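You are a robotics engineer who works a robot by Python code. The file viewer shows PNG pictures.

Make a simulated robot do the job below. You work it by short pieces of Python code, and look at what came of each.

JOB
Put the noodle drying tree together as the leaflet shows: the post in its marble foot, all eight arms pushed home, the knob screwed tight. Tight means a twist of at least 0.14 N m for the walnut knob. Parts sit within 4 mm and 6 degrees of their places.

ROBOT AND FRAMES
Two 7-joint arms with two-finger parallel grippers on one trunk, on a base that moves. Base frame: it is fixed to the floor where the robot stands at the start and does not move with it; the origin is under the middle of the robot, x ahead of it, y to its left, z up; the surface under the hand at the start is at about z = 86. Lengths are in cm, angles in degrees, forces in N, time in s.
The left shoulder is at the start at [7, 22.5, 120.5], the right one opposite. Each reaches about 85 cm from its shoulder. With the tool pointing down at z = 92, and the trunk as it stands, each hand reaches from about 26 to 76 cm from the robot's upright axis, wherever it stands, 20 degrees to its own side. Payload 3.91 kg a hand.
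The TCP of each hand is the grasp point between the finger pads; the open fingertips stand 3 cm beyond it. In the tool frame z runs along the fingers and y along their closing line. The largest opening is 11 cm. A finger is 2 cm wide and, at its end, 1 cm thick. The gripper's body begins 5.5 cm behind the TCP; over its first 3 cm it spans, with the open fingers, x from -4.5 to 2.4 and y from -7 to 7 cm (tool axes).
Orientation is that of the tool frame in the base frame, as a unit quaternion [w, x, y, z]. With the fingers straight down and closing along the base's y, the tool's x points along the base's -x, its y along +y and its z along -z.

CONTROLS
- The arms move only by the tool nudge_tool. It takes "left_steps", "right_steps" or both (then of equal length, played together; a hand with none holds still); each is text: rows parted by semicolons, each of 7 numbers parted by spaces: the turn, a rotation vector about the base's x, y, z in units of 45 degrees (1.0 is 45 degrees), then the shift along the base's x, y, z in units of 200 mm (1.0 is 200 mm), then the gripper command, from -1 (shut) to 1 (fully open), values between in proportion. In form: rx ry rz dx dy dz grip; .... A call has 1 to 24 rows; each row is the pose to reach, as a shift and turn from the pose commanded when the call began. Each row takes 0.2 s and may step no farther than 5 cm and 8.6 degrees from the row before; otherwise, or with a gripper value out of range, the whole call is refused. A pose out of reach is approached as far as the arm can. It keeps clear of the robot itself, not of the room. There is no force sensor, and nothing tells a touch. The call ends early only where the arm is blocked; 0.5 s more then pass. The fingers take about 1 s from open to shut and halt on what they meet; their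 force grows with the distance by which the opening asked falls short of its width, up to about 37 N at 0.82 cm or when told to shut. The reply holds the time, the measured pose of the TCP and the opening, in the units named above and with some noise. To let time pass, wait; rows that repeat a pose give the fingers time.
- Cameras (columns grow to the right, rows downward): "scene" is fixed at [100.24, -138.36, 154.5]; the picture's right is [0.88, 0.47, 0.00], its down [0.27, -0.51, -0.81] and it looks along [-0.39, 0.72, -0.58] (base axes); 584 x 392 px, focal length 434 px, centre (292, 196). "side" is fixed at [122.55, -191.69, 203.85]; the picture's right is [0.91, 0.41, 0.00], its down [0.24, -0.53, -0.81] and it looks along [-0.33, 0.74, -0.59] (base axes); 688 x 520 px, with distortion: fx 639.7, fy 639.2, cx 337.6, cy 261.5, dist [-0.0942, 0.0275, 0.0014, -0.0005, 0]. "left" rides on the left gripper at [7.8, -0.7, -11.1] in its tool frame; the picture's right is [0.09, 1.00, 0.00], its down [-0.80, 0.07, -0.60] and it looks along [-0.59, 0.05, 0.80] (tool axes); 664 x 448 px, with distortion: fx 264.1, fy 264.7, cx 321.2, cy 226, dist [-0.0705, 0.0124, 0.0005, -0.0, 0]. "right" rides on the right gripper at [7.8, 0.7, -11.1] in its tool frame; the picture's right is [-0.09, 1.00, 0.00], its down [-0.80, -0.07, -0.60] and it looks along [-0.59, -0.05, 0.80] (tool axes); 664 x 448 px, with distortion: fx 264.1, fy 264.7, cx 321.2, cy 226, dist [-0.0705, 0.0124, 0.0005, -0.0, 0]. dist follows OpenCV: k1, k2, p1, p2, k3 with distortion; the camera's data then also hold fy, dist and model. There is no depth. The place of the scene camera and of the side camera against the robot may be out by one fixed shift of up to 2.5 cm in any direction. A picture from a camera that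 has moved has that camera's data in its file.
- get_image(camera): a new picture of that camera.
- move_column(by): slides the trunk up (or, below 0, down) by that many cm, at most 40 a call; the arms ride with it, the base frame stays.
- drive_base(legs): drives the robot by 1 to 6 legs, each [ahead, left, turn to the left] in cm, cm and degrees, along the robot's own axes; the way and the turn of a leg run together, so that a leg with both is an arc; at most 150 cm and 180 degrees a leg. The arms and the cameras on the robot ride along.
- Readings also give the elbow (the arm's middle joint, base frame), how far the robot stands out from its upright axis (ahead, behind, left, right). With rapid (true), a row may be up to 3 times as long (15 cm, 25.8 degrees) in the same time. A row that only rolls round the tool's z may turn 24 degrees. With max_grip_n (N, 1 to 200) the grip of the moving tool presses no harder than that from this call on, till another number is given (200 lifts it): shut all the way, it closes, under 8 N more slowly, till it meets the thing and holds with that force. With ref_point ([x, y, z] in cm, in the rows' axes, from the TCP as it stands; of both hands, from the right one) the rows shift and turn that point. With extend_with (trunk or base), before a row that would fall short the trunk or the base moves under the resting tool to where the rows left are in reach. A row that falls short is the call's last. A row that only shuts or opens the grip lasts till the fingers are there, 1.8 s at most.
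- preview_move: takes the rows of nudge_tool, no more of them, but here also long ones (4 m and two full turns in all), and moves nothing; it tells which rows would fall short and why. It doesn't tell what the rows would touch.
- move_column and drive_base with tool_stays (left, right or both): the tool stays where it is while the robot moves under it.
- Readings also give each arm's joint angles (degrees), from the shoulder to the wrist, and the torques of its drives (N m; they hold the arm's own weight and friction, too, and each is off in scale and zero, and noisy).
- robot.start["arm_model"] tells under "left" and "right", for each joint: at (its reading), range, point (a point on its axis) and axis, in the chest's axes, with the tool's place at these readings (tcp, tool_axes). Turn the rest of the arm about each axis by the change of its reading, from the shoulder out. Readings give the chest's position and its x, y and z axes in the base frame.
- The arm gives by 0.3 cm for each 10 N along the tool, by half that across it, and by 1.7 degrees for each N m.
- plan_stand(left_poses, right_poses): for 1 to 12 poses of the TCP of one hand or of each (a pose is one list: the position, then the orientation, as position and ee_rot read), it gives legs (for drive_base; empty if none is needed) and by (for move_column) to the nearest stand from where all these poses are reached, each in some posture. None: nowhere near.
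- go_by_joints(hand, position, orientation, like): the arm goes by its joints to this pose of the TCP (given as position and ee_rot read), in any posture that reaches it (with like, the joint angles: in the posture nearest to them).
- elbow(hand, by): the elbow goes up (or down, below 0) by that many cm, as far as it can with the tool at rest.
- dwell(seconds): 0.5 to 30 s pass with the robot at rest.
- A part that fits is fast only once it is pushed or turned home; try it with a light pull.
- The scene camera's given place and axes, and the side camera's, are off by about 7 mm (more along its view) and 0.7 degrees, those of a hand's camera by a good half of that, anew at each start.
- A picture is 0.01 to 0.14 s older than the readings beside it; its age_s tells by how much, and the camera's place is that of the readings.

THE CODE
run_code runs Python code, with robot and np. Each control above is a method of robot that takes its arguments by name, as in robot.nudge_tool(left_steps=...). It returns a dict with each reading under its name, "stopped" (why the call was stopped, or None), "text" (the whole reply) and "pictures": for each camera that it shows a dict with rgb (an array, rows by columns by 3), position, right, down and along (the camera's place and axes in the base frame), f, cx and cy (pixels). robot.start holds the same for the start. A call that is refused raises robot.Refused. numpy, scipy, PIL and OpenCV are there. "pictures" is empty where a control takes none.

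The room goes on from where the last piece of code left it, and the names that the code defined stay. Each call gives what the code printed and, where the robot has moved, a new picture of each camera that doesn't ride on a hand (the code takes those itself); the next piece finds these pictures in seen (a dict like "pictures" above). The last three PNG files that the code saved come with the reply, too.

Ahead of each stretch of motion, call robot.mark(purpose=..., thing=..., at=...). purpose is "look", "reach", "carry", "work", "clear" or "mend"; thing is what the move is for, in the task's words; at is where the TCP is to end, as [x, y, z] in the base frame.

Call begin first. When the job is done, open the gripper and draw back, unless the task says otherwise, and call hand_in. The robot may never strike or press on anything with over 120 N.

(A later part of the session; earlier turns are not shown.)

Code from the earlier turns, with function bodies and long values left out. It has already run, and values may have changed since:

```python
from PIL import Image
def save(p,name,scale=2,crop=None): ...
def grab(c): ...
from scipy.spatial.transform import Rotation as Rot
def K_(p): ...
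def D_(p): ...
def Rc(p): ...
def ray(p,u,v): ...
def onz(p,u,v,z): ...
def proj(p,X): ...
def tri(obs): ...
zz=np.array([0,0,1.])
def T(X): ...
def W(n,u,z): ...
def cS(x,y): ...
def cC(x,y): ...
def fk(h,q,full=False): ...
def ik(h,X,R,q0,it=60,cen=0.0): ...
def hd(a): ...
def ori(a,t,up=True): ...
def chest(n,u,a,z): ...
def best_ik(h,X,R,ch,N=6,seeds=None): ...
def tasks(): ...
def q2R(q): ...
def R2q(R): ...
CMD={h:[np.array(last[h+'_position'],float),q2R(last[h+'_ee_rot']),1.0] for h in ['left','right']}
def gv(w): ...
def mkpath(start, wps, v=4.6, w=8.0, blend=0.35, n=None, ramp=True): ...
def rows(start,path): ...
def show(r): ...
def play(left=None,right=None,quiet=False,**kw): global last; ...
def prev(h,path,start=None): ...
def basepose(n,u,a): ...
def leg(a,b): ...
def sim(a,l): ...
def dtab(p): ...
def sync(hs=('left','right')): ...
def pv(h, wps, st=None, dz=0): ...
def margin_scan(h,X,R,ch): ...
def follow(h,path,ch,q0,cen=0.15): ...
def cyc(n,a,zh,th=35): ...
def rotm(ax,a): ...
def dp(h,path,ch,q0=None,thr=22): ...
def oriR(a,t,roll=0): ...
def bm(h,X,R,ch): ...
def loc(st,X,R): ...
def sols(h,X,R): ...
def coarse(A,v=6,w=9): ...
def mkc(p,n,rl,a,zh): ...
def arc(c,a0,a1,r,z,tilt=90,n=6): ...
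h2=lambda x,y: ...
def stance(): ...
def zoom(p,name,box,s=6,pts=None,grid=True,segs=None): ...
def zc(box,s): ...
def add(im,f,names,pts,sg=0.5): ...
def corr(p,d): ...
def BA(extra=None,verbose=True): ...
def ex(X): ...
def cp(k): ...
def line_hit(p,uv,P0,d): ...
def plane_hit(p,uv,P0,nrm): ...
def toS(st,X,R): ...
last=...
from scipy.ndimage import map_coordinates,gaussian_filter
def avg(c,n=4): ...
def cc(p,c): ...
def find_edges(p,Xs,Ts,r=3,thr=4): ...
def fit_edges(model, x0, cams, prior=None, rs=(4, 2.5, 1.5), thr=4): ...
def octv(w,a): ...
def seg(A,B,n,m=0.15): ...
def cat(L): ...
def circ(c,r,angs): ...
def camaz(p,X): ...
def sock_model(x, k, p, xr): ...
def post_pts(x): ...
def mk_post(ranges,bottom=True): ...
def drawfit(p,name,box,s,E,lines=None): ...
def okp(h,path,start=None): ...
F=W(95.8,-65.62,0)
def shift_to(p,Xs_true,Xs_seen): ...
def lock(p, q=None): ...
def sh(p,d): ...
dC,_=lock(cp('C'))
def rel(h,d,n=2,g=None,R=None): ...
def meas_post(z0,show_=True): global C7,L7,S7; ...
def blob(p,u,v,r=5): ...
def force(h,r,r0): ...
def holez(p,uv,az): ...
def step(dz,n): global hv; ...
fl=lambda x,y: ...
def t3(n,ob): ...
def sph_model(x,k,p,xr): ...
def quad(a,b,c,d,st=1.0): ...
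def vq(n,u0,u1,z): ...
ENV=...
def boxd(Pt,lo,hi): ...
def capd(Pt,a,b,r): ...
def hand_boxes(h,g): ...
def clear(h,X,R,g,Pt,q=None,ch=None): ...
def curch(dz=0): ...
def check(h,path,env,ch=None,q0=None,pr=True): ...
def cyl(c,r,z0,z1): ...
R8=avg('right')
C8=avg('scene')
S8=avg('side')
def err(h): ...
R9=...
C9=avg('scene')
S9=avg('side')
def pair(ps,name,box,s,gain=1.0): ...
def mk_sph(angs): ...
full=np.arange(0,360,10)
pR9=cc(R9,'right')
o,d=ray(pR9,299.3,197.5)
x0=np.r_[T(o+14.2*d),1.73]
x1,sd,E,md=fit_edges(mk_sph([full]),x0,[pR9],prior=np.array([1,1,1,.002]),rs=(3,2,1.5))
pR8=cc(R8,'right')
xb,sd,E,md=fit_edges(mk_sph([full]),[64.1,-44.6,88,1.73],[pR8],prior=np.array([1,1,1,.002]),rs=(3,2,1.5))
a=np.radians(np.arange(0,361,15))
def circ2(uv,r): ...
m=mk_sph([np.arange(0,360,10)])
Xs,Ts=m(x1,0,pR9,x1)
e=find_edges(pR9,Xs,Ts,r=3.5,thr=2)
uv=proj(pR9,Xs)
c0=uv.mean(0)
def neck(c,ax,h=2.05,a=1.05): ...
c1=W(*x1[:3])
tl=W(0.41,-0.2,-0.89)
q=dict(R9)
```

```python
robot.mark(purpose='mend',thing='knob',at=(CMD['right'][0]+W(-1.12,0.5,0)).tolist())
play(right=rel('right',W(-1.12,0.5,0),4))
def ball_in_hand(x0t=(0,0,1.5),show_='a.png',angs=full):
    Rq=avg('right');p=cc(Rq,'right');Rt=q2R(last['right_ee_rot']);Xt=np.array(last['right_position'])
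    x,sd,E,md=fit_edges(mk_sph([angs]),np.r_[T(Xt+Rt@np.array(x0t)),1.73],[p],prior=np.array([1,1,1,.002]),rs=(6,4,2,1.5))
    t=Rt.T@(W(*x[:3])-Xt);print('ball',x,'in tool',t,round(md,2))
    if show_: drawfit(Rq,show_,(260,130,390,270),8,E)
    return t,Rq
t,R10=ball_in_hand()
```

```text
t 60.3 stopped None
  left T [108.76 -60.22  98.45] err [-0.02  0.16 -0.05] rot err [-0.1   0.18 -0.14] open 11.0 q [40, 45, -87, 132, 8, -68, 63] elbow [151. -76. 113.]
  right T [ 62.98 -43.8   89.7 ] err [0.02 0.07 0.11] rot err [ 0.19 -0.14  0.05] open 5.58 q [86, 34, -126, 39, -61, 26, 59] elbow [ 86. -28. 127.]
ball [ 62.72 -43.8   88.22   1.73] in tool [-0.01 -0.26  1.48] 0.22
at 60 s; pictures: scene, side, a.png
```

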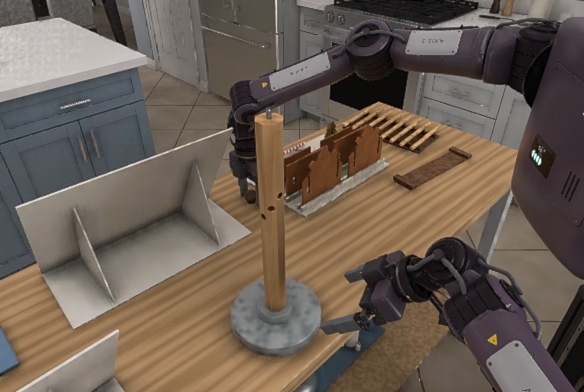

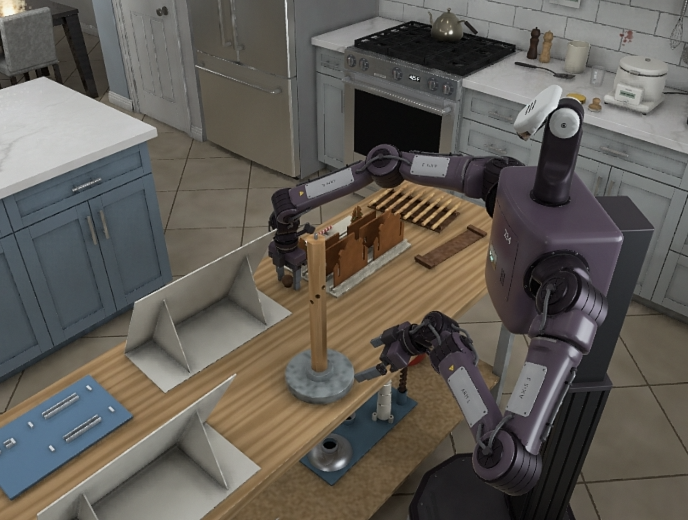

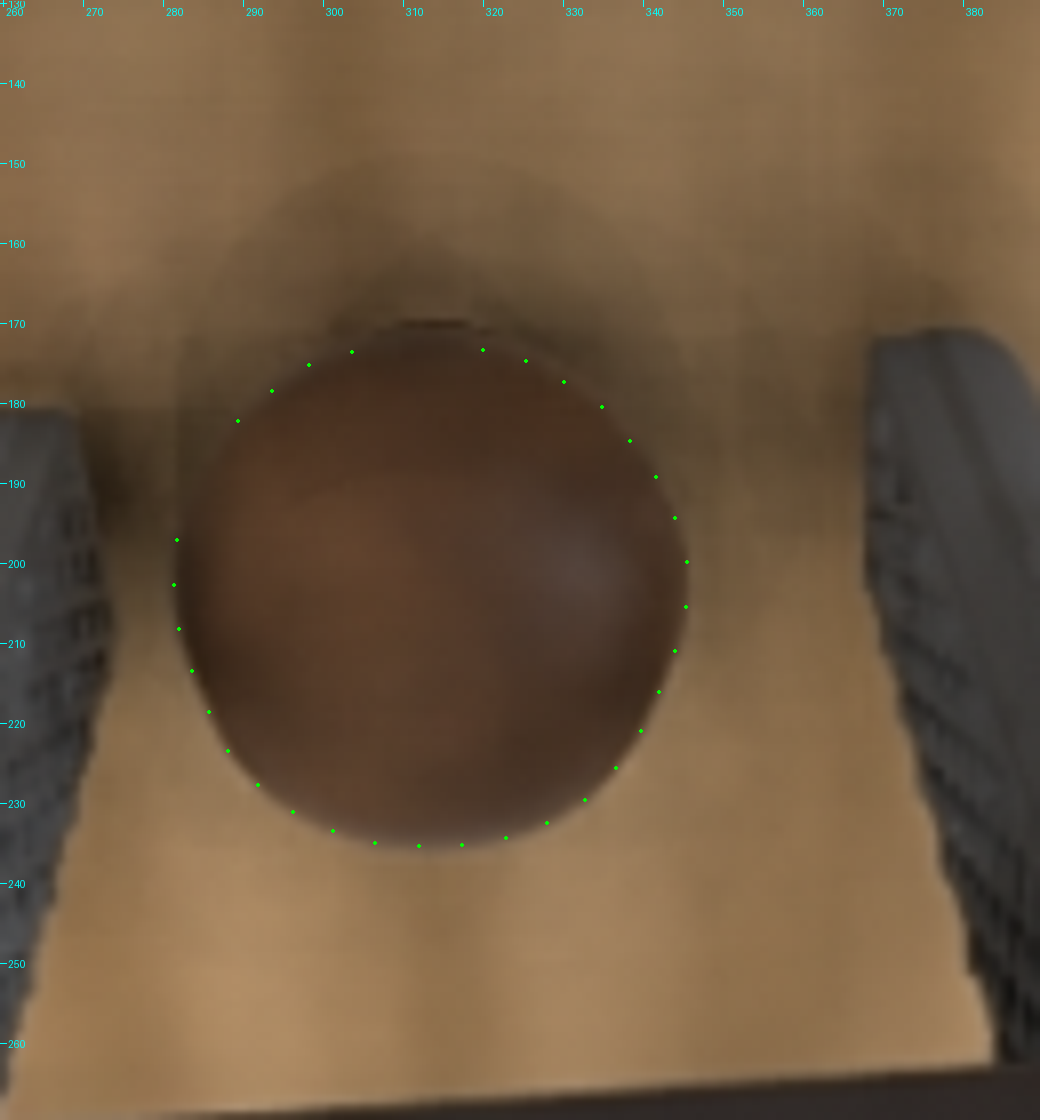

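```python
robot.mark(purpose='reach',thing='knob',at=(CMD['right'][0]+W(-0.33,0,0)).tolist())
p=rel('right',W(-0.33,-0.03,0),2);play(right=p+[p[-1],(p[-1][0],p[-1][1],-1)],max_grip_n=7.5)
t,R10=ball_in_hand()
```

```text
t 63.2 stopped None
  left T [108.78 -60.2   98.45] err [-0.    0.17 -0.05] rot err [-0.1   0.18 -0.14] open 11.0 q [40, 45, -87, 132, 8, -68, 63] elbow [151. -76. 113.]
  right T [ 62.66 -43.94  89.66] err [ 0.03 -0.05  0.07] rot err [ 0.09 -0.07  0.05] open 3.38 q [86, 33, -127, 37, -60, 28, 58] elbow [ 86. -29. 127.]
ball [ 62.63 -43.9   88.12   1.73] in tool [ 0.04 -0.02  1.54] 0.28
at 63 s; pictures: scene, side, a.png
```

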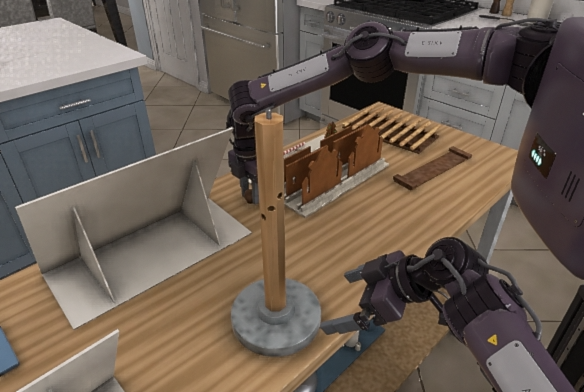

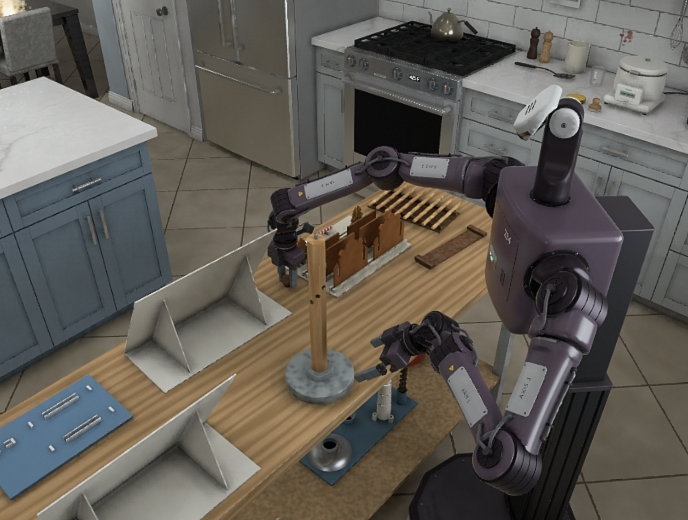

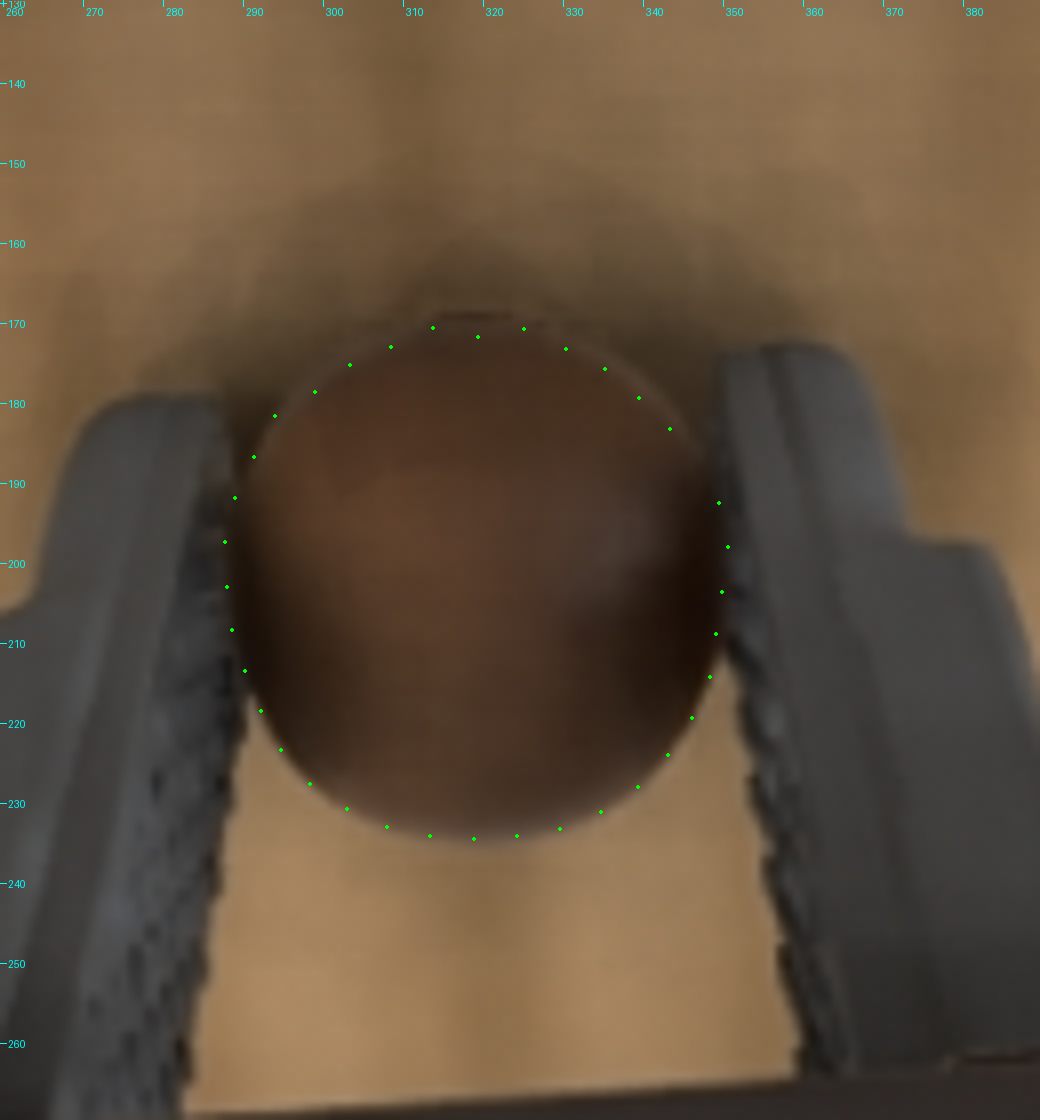

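```python
def rows(start,path):
    out=[];pv_=np.zeros(3)
    for X,R,g in path:
        rv=Rot.from_matrix(R@start[1].T).as_rotvec();a=np.linalg.norm(rv)
        if a>1e-6:
            c=[rv+k*2*np.pi*rv/a for k in (-1,0,1)];rv=min(c,key=lambda v:np.linalg.norm(v-pv_))
        pv_=rv
        out.append(' '.join('%.5f'%x for x in [*(np.degrees(rv)/45),*((X-start[0])/20),g]))
    return '; '.join(out)
Xs_=F+134.6*zz
robot.mark(purpose='carry',thing='walnut knob',at=Xs_.tolist())
last=robot.move_column(by=14);print(last['stopped'],last['trunk travel left (down, up)']);sync();show(last)
pk=mkpath(CMD['right'],[(W(68,-41,114),ori(-25,0),-1),(W(78,-46,127),ori(-130,0),-1),(W(89,-57,135),ori(-225,0),-1),(Xs_,ori(-277,0),-1)],v=4,w=17,blend=0.8)
print(len(pk));check('right',pk,ENV);print(okp('right',pk))
```

```text
None [-93.7, 0.3]
t 65.5 stopped None
  left T [108.63 -60.42 112.5 ] err [0. 0. 0.] rot err [0. 0. 0.] open 11.0 q [40, 45, -87, 132, 7, -69, 64] elbow [151. -77. 127.]
  right T [ 62.56 -44.05 103.63] err [0. 0. 0.] rot err [0. 0. 0.] open 3.38 q [85, 33, -125, 36, -62, 26, 57] elbow [ 86. -28. 141.]
21
right margin 7 {'leaf1': (4.1, 0, 2), 'leaf2': (32.1, 20, 0), 'ginger': (7.5, 0, 0), 'post': (2.6, 20, 0)} [[85, 33, -125, 36, -62, 27, 56], [138, 5, -131, 84, -60, 51, -157]]
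True
at 66 s; pictures: scene, side
```

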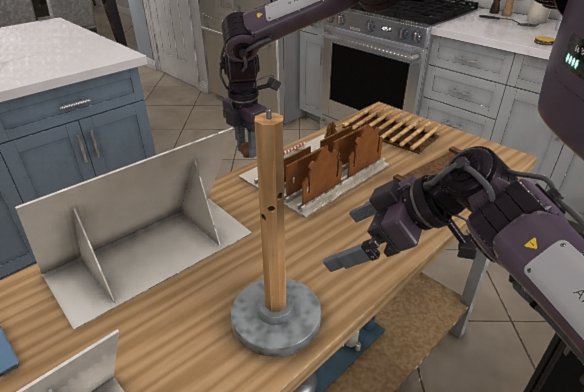

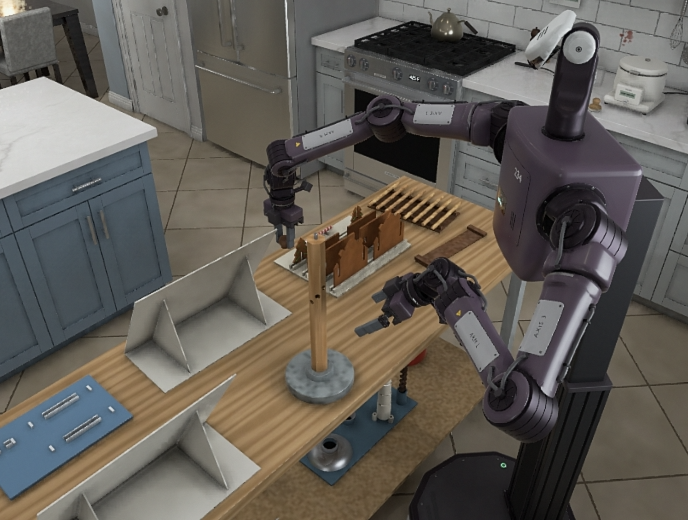

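```python
Xs_=F+135*zz
pk=mkpath(CMD['right'],[(W(68,-41,114),ori(-25,0),-1),(W(78,-46,128),ori(-130,0),-1),(W(89,-57,136),ori(-225,0),-1),(Xs_,ori(-277,0),-1)],v=4,w=16,blend=0.8)
if okp('right',pk):
    play(right=pk,rapid=True)
    t,R11=ball_in_hand(show_=None);C11=avg('scene');S11=avg('side');L11=avg('left')
    zoom(R11,'a.png',(250,100,400,270),7);pair([C11],'b.png',(230,55,310,135),12,1.3);pair([S11],'c.png',(290,190,345,250),14,1.3)
```

```text
t 70.5 stopped None
  left T [108.73 -60.35 112.48] err [ 0.1   0.07 -0.02] rot err [0.04 0.02 0.1 ] open 11.0 q [40, 45, -87, 131, 8, -68, 63] elbow [151. -77. 127.]
  right T [ 96.04 -65.44 135.08] err [0.24 0.18 0.08] rot err [-0.11 -0.02  0.04] open 3.38 q [138, 5, -130, 84, -62, 51, -157] elbow [100. -34. 166.]
ball [ 96.22 -65.56 133.89   1.73] in tool [0.16 0.14 1.19] 0.24
at 71 s; pictures: scene, side, a.png, b.png, c.png
```

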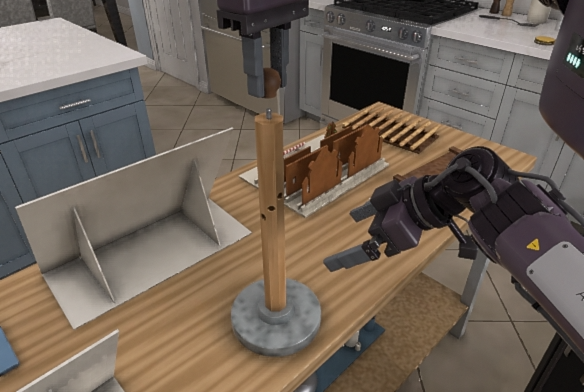

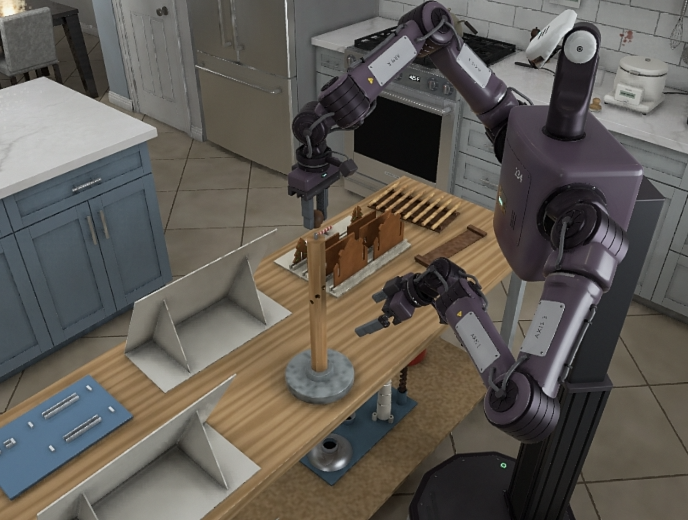

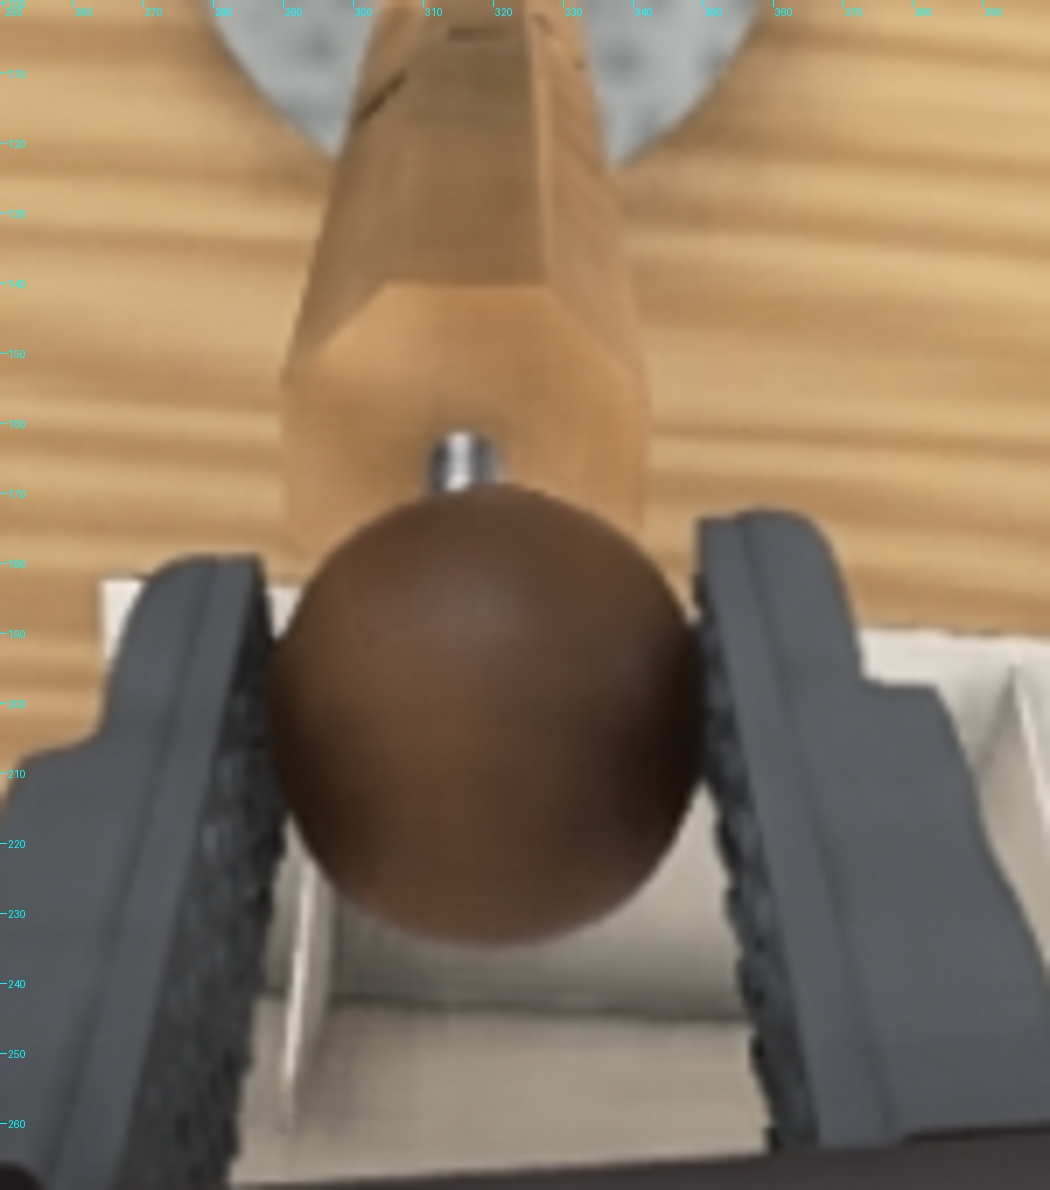

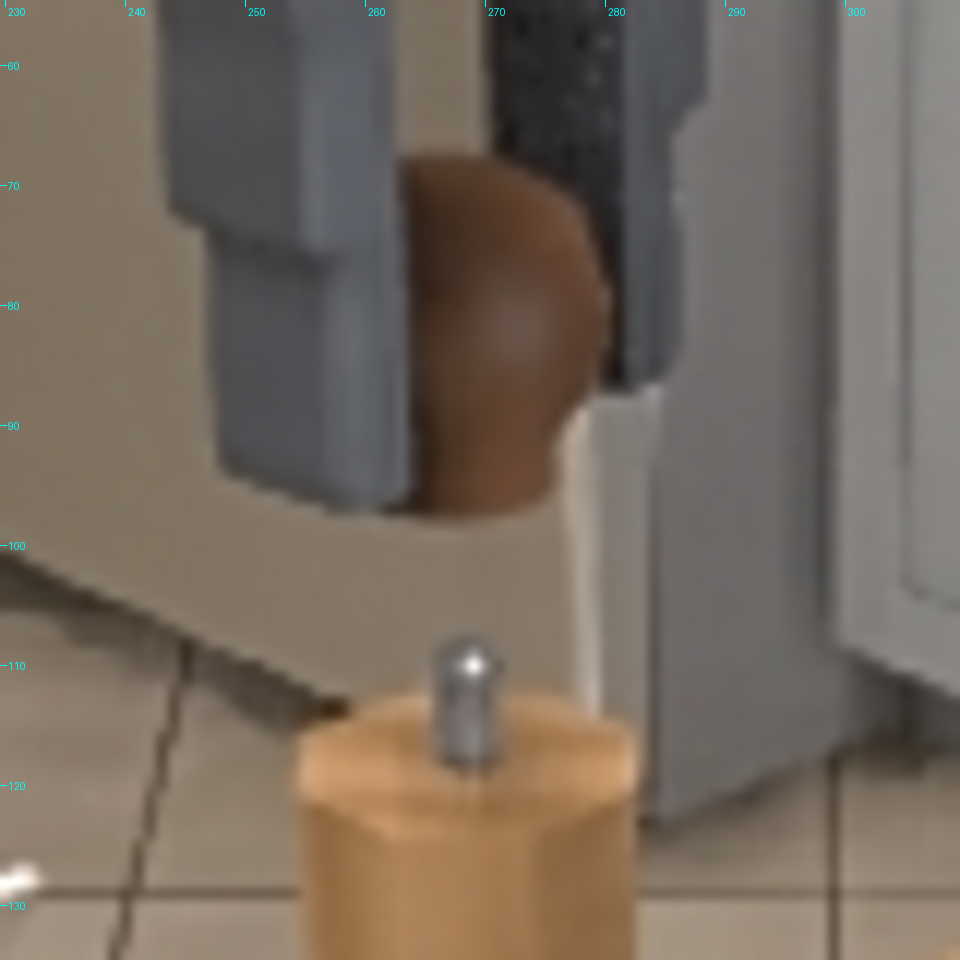

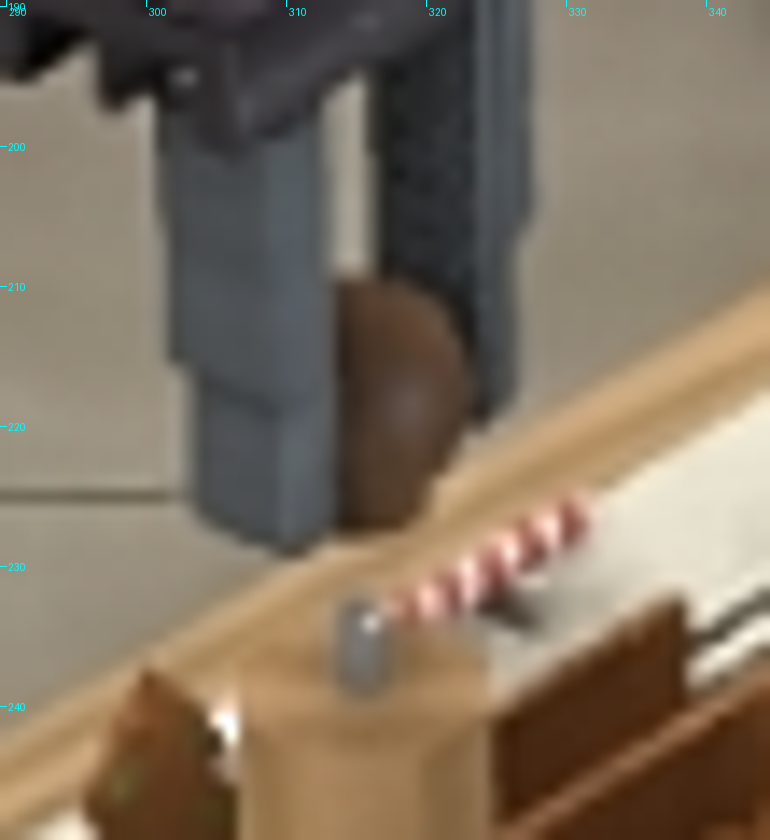

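```python
def joint_model(x,k,p,xr):
    off=W(*x[8:11]) if k==1 else np.zeros(3)
    B=W(*x[:3])+off;Pt=W(*x[3:6])+off;V=Pt+octv(x[7],x[6]);a=camaz(p,Pt);L=[]
    for i in range(8):
        fa=(xr[6]+45+45*i-camaz(p,W(*xr[3:6]))+180)%360-180
        if k==0 and abs(fa)<110: L.append(seg(V[i],V[(i+1)%8],6,.15))
        if k==1 and abs(fa)<150: L.append(seg(V[i],V[(i+1)%8],4,.2))
    if k==1:
        Vr=W(*xr[3:6])+octv(xr[7],xr[6]);us=proj(p,Vr)[:,0]
        for i in (us.argmin(),us.argmax()): L.append(seg(V[i]-0.5*zz,V[i]-3*zz,8,0))
    angs=np.r_[np.arange(40,141,8),np.arange(210,331,8)] if k==0 else np.arange(-20,101,8)
    L.append(mk_sph([angs])(np.r_[T(B),1.7],0,p,None));return cat(L)
pR=cc(R11,'right');pC=sh(cc(C11,'scene'),dC)
o,d=ray(pR,319,202);B0=o+14.35*d;P0=onz(pR,315.7,166,128.1);print(T(B0),T(P0),proj(pC,B0),proj(pC,P0))
x0=np.r_[T(B0),T(P0),-0.8,3.8,0,0,0]
offs=plane_hit(pC,(268.5,118),P0,hd(131))-P0;x0[8:11]=T(offs);print(x0)
x,sd,E,md=fit_edges(joint_model,x0,[pR,pC],prior=np.array([1,1,1,1,1,1,3,.03,.5,.5,.5]),rs=(3,2,1.5),thr=3);print(x,sd,md)
print('stud - ball',x[3:6]-x[:3]);drawfit(R11,'a.png',(270,125,370,245),8,[E[0]]);drawfit(C11,'b.png',(240,60,300,145),10,[E[1]])
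print('stud top',plane_hit(pC,(268.4,109.5),W(*x[3:6])+W(*x[8:11]),hd(131))[2]-x[10]-x[5],'neck bottom',plane_hit(pC,(267,97.7),W(*x[:3])+W(*x[8:11])+1.05*hd(131),hd(131))[2]-x[10]-x[2])
XJ=x.copy()
```

```text
[ 96.19 -65.54 133.81] [ 95.77 -65.27 128.1 ] [[268.61  80.62]] [[269.58 119.4 ]]
[ 96.19 -65.54 133.81  95.77 -65.27 128.1   -0.8    3.8   -0.09  -0.11
   0.21]
[ 96.36 -65.56 134.12  96.09 -65.3  128.86  -1.02   3.65   0.67  -1.01
   0.13] [0.02 0.01 0.03 0.05 0.01 0.12 0.78 0.03 0.52 0.48 0.25] 0.15753851636408564
stud - ball [-0.26  0.26 -5.26]
stud top 1.2207635256924618 neck bottom -1.7915852565177204
at 71 s; pictures: a.png, b.png
```

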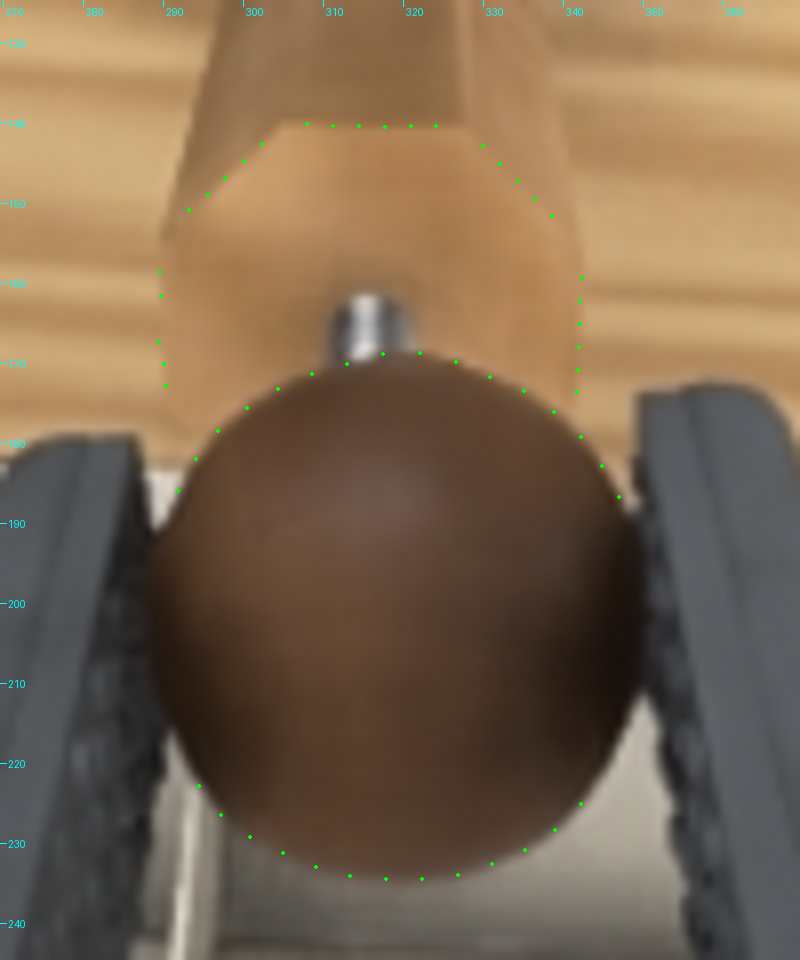

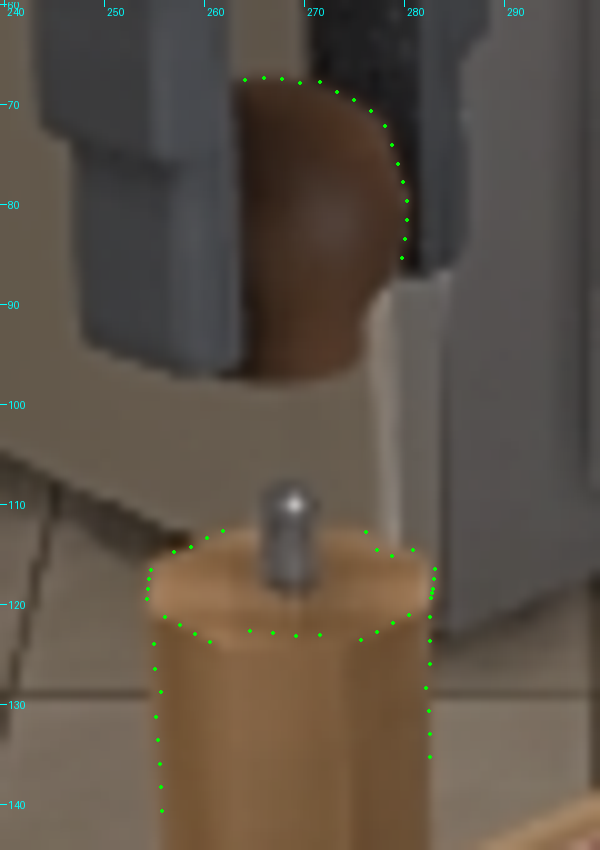

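```python
robot.mark(purpose='carry',thing='walnut knob',at=(CMD['right'][0]+W(-0.31,0.26,-2.7)).tolist())
play(right=rel('right',W(-0.31,0.26,-2.0),4))
def joint_model(x,k,p,xr):
    off=W(*x[8:11]) if k==1 else np.zeros(3)
    B=W(*x[:3])+off;Pt=W(*x[3:6])+off;V=Pt+octv(x[7],x[6]);L=[]
    for i in range(8):
        fa=(xr[6]+45+45*i-camaz(p,W(*xr[3:6]))+180)%360-180
        if k==0 and abs(fa)<65: L.append(seg(V[i],V[(i+1)%8],6,.15))
    if k==1:
        Vr=W(*xr[3:6])+octv(xr[7],xr[6]);us=proj(p,Vr)[:,0]
        for i in (us.argmin(),us.argmax()): L.append(seg(V[i]-0.5*zz,V[i]-3*zz,8,0))
    angs=np.r_[np.arange(35,146,8),np.arange(200,236,8),np.arange(305,341,8)] if k==0 else np.arange(-20,101,8)
    L.append(mk_sph([angs])(np.r_[T(B),1.7],0,p,None));return cat(L)
R12=avg('right');C12=avg('scene');zoom(R12,'a.png',(250,100,400,270),7);pair([C12],'b.png',(235,65,305,140),13,1.3)
```

```text
t 72.4 stopped None
  left T [108.75 -60.38 112.48] err [ 0.12  0.04 -0.02] rot err [0.04 0.02 0.1 ] open 11.0 q [40, 45, -87, 131, 8, -68, 63] elbow [151. -77. 127.]
  right T [ 95.54 -65.21 133.1 ] err [0.05 0.15 0.1 ] rot err [-0.14  0.09 -0.07] open 3.38 q [136, 7, -130, 86, -60, 48, -156] elbow [ 98. -34. 166.]
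at 72 s; pictures: scene, side, a.png, b.png
```

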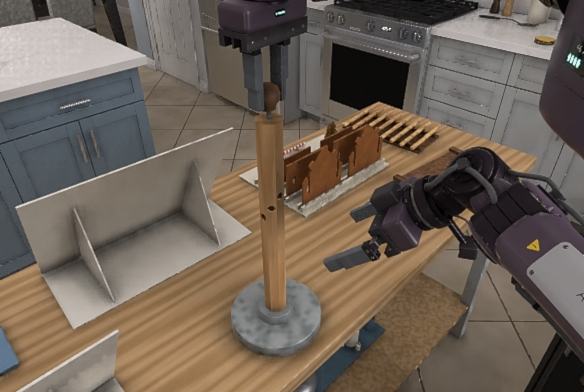

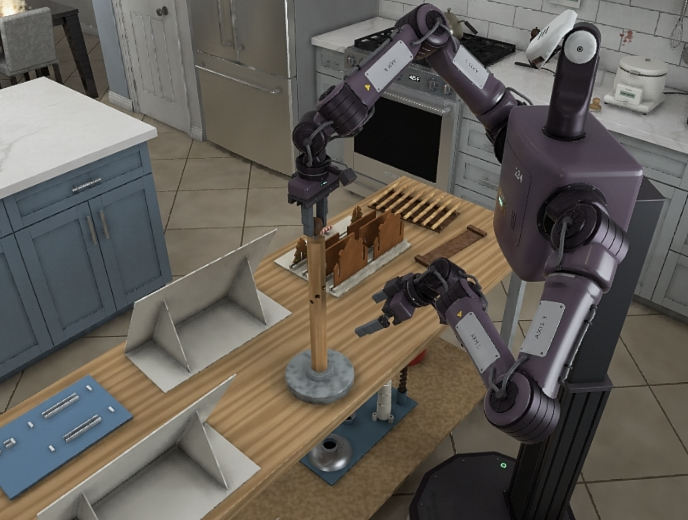

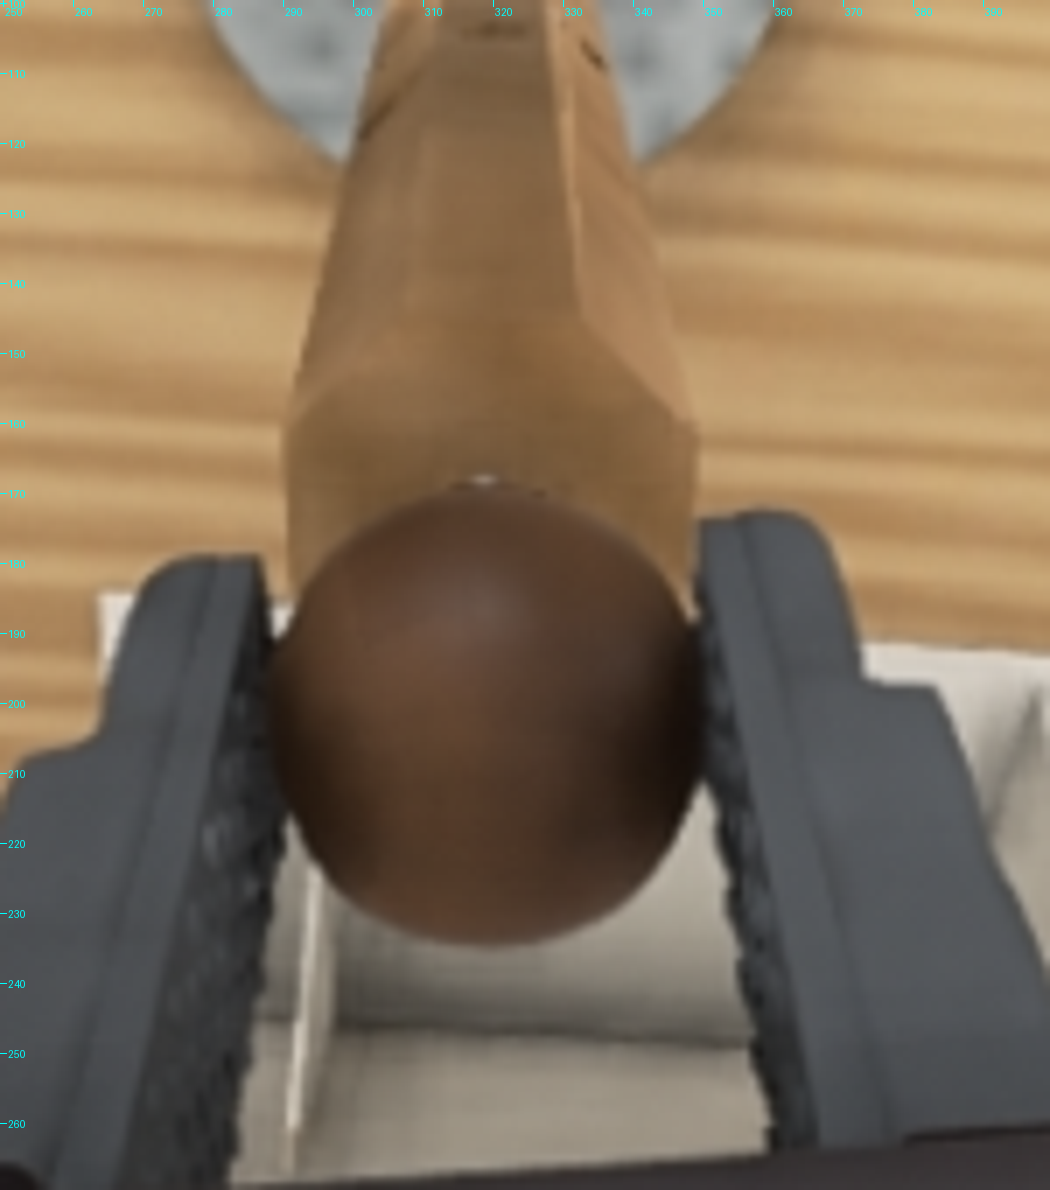

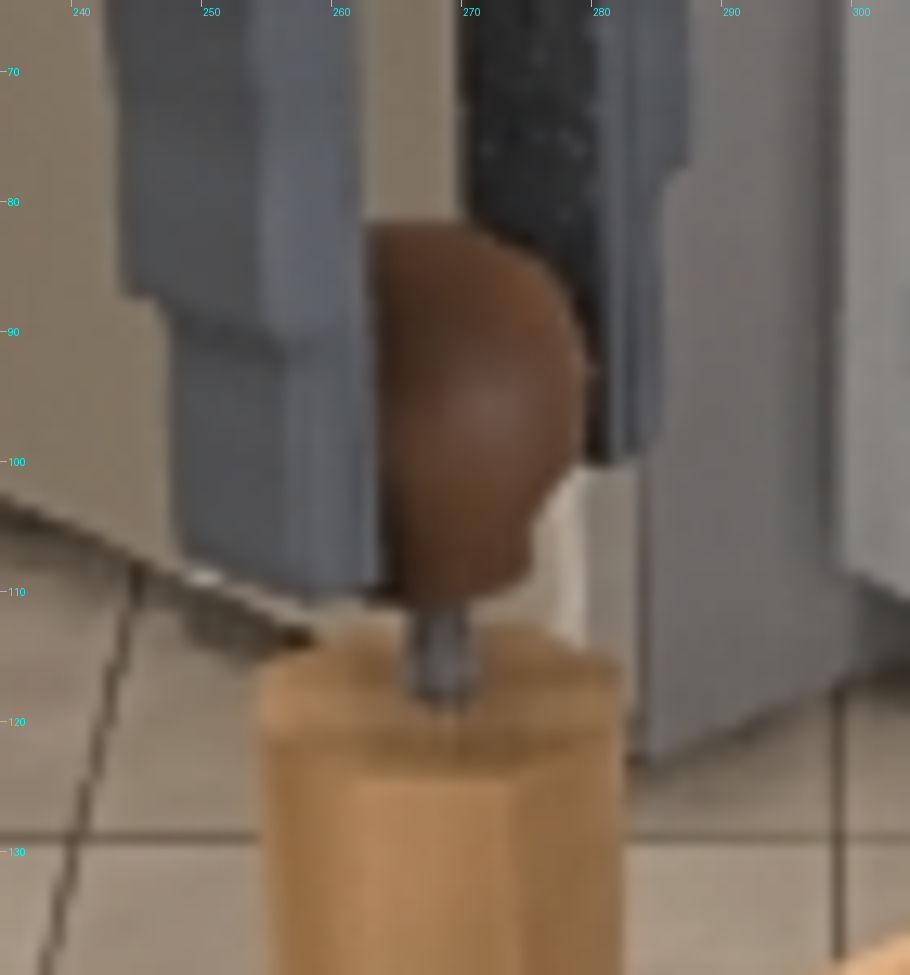

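```python
pR=cc(R12,'right');pC=sh(cc(C12,'scene'),dC)
o,d=ray(pR,319,203);B0=o+14.35*d;P0=onz(pR,319.3,173,B0[2]-3.45);print(T(B0),T(P0),proj(pC,B0),proj(pC,P0),proj(pC,B0-3.45*zz))
x0=np.r_[T(B0),T(P0),-0.8,3.8,0,0,0]
x0[8:11]=T(plane_hit(pC,(268.5,118),P0,hd(131))-P0)
x,sd,E,md=fit_edges(joint_model,x0,[pR,pC],prior=np.array([1,1,1,1,1,1,1,.01,.3,.3,.3]),rs=(3,2,1.5),thr=1.5);print(x,sd,md)
print('stud - ball',x[3:6]-x[:3]);drawfit(R12,'a.png',(270,125,370,245),8,[E[0]]);drawfit(C12,'b.png',(240,60,300,145),10,[E[1]])
```

```text
[ 95.62 -65.22 131.69] [ 95.76 -65.22 128.24] [[268.14  94.27]] [[269.81 118.33]] [[269.06 118.01]]
[ 95.79 -65.24 131.94  95.89 -65.23 128.72  -0.7    3.74  -0.17  -0.16
  -0.25] [0.03 0.01 0.04 0.05 0.01 0.15 0.68 0.03 0.22 0.2  0.12] 0.10256910480749873
stud - ball [ 0.1   0.   -3.22]
at 72 s; pictures: a.png, b.png
```

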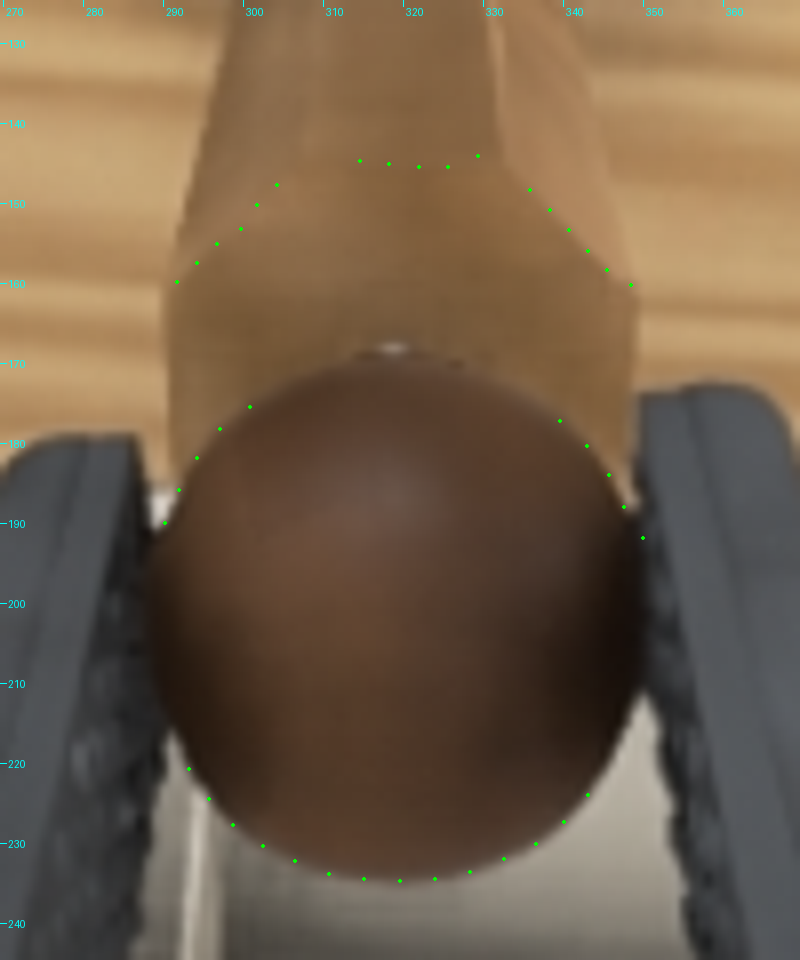

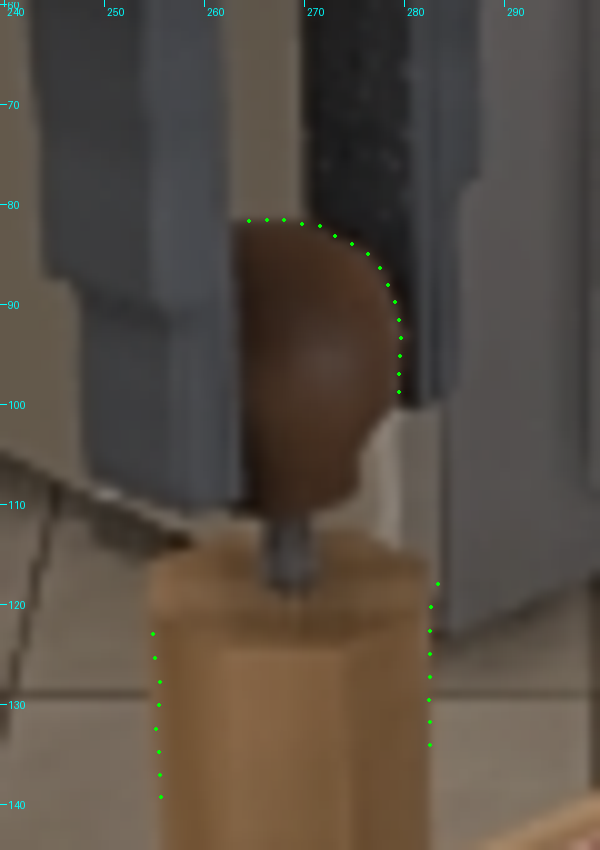

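```python
baseK=last;X,R,g=CMD['right']
play(right=[(X+W(0.11,0,-0.08),R,g),(X+W(0.11,0,-0.3),R,g),(X+W(0.11,0,-0.5),R,g),(X+W(0.11,0,-0.7),R,g)],max_grip_n=12)
def knobstate(name=None):
    c=avg('scene');r=avg('right',2);im=c['rgb']
    p=sh(cc(c,'scene'),dC)
    x,sd,E,md=fit_edges(mk_post([[(32,40.3)]],False),[95.8,-65.5,87,-0.8,3.8,0,0],[p],prior=np.array([.01,.01,.01,.1,.05,1,1]),rs=(3,1.5))
    us=E[0][0];print('post lean px',us[:len(us)//2,0].mean().round(2),us[len(us)//2:,0].mean().round(2),'force',force('right',last,baseK),'tau7',last['right_joint torques'][6],'open',last['right_opening'])
    if name: pair([c],name,(235,75,305,140),13,1.3);zoom(r,'r.png',(250,100,400,270),5)
    return c,r
C13,R13=knobstate('b.png')
```

```text
t 73.7 stopped None
  left T [108.74 -60.35 112.45] err [ 0.11  0.07 -0.05] rot err [0.04 0.02 0.1 ] open 11.0 q [40, 45, -87, 131, 8, -68, 63] elbow [151. -76. 127.]
  right T [ 95.65 -65.32 132.64] err [0.05 0.04 0.34] rot err [-0.25  0.06 -0.07] open 3.38 q [136, 7, -130, 86, -60, 47, -156] elbow [ 98. -35. 165.]
post lean px 257.78 284.51 force (array([ 1.5,  0.6, -6.1]), array([-0.24,  0.15, -0.08])) tau7 0.08 open 3.38
at 74 s; pictures: scene, side, b.png, r.png
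```

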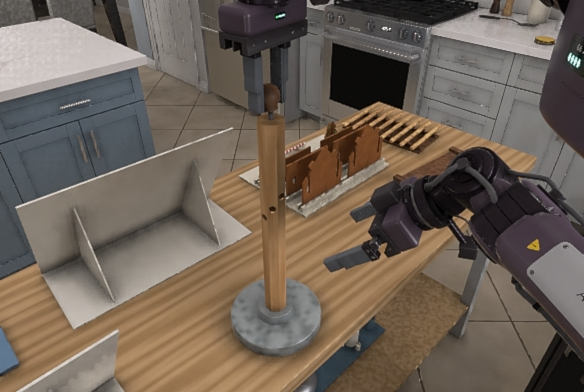

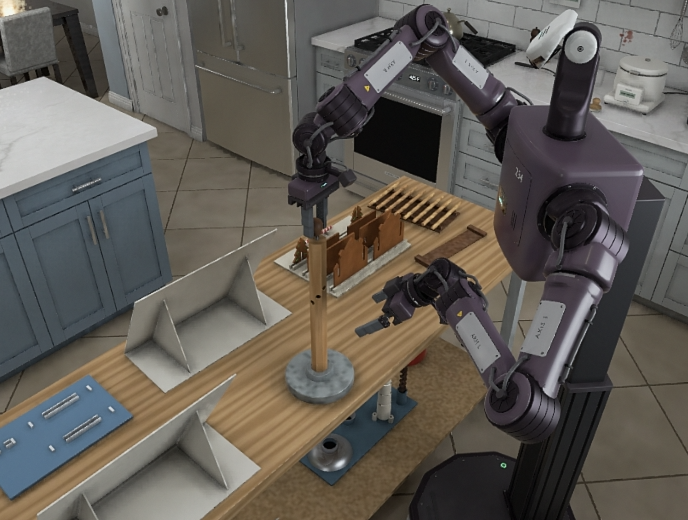

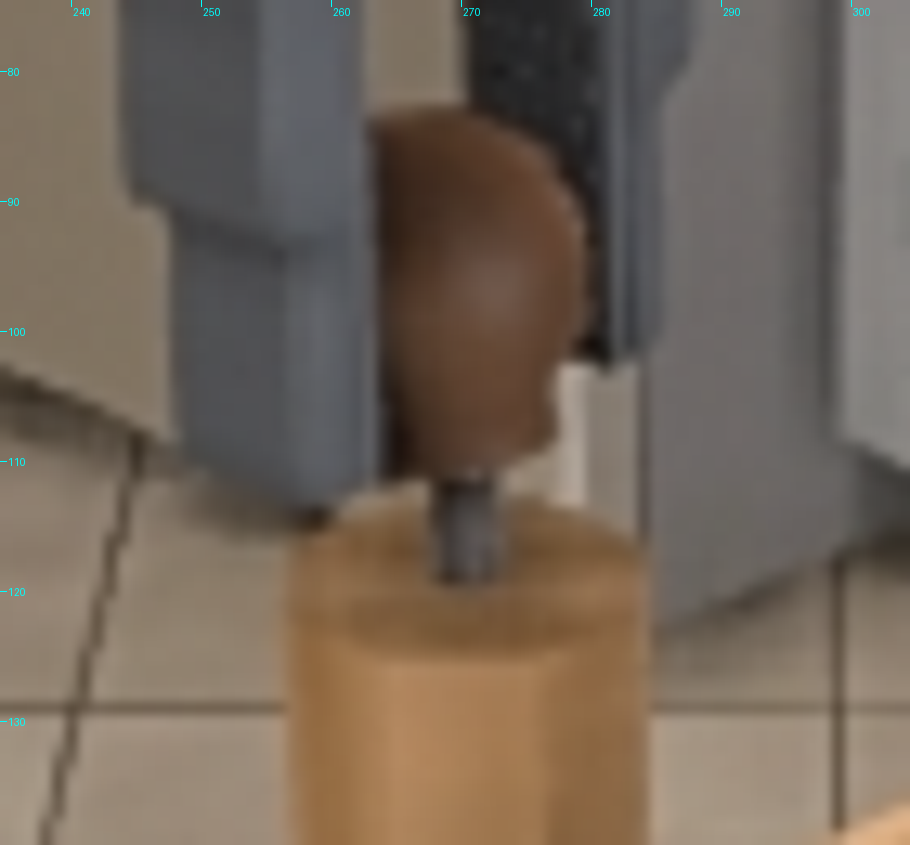

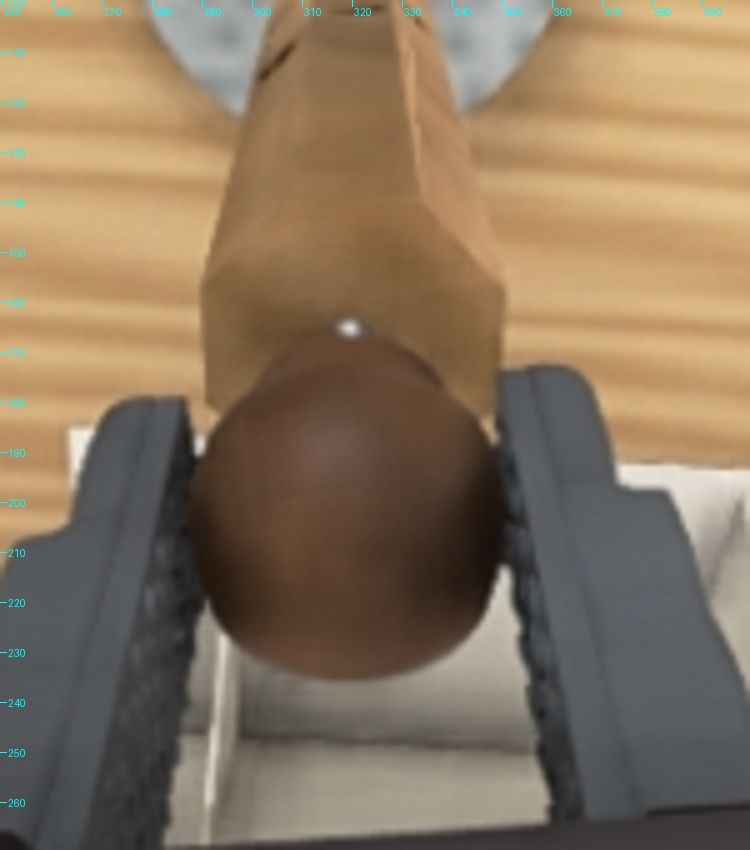

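```python
robot.mark(purpose='mend',thing='walnut knob',at=(CMD['right'][0]+W(0.33,0,0)).tolist())
play(right=rel('right',W(0.33,0.0,0.03),3))
C14,R14=knobstate('b.png')
```

```text
t 74.6 stopped None
  left T [108.76 -60.39 112.48] err [ 0.14  0.03 -0.02] rot err [0.04 0.02 0.1 ] open 11.0 q [40, 45, -87, 131, 8, -68, 63] elbow [151. -76. 127.]
  right T [ 96.07 -65.38 132.38] err [ 0.14 -0.02  0.05] rot err [-0.02  0.11 -0.07] open 3.4 q [136, 7, -130, 87, -60, 47, -155] elbow [ 98. -35. 165.]
post lean px 258.7 285.68 force (array([ 1. , -1. , -0.1]), array([ 0.27,  0.25, -0.06])) tau7 0.06 open 3.4
at 75 s; pictures: scene, side, b.png, r.png
```

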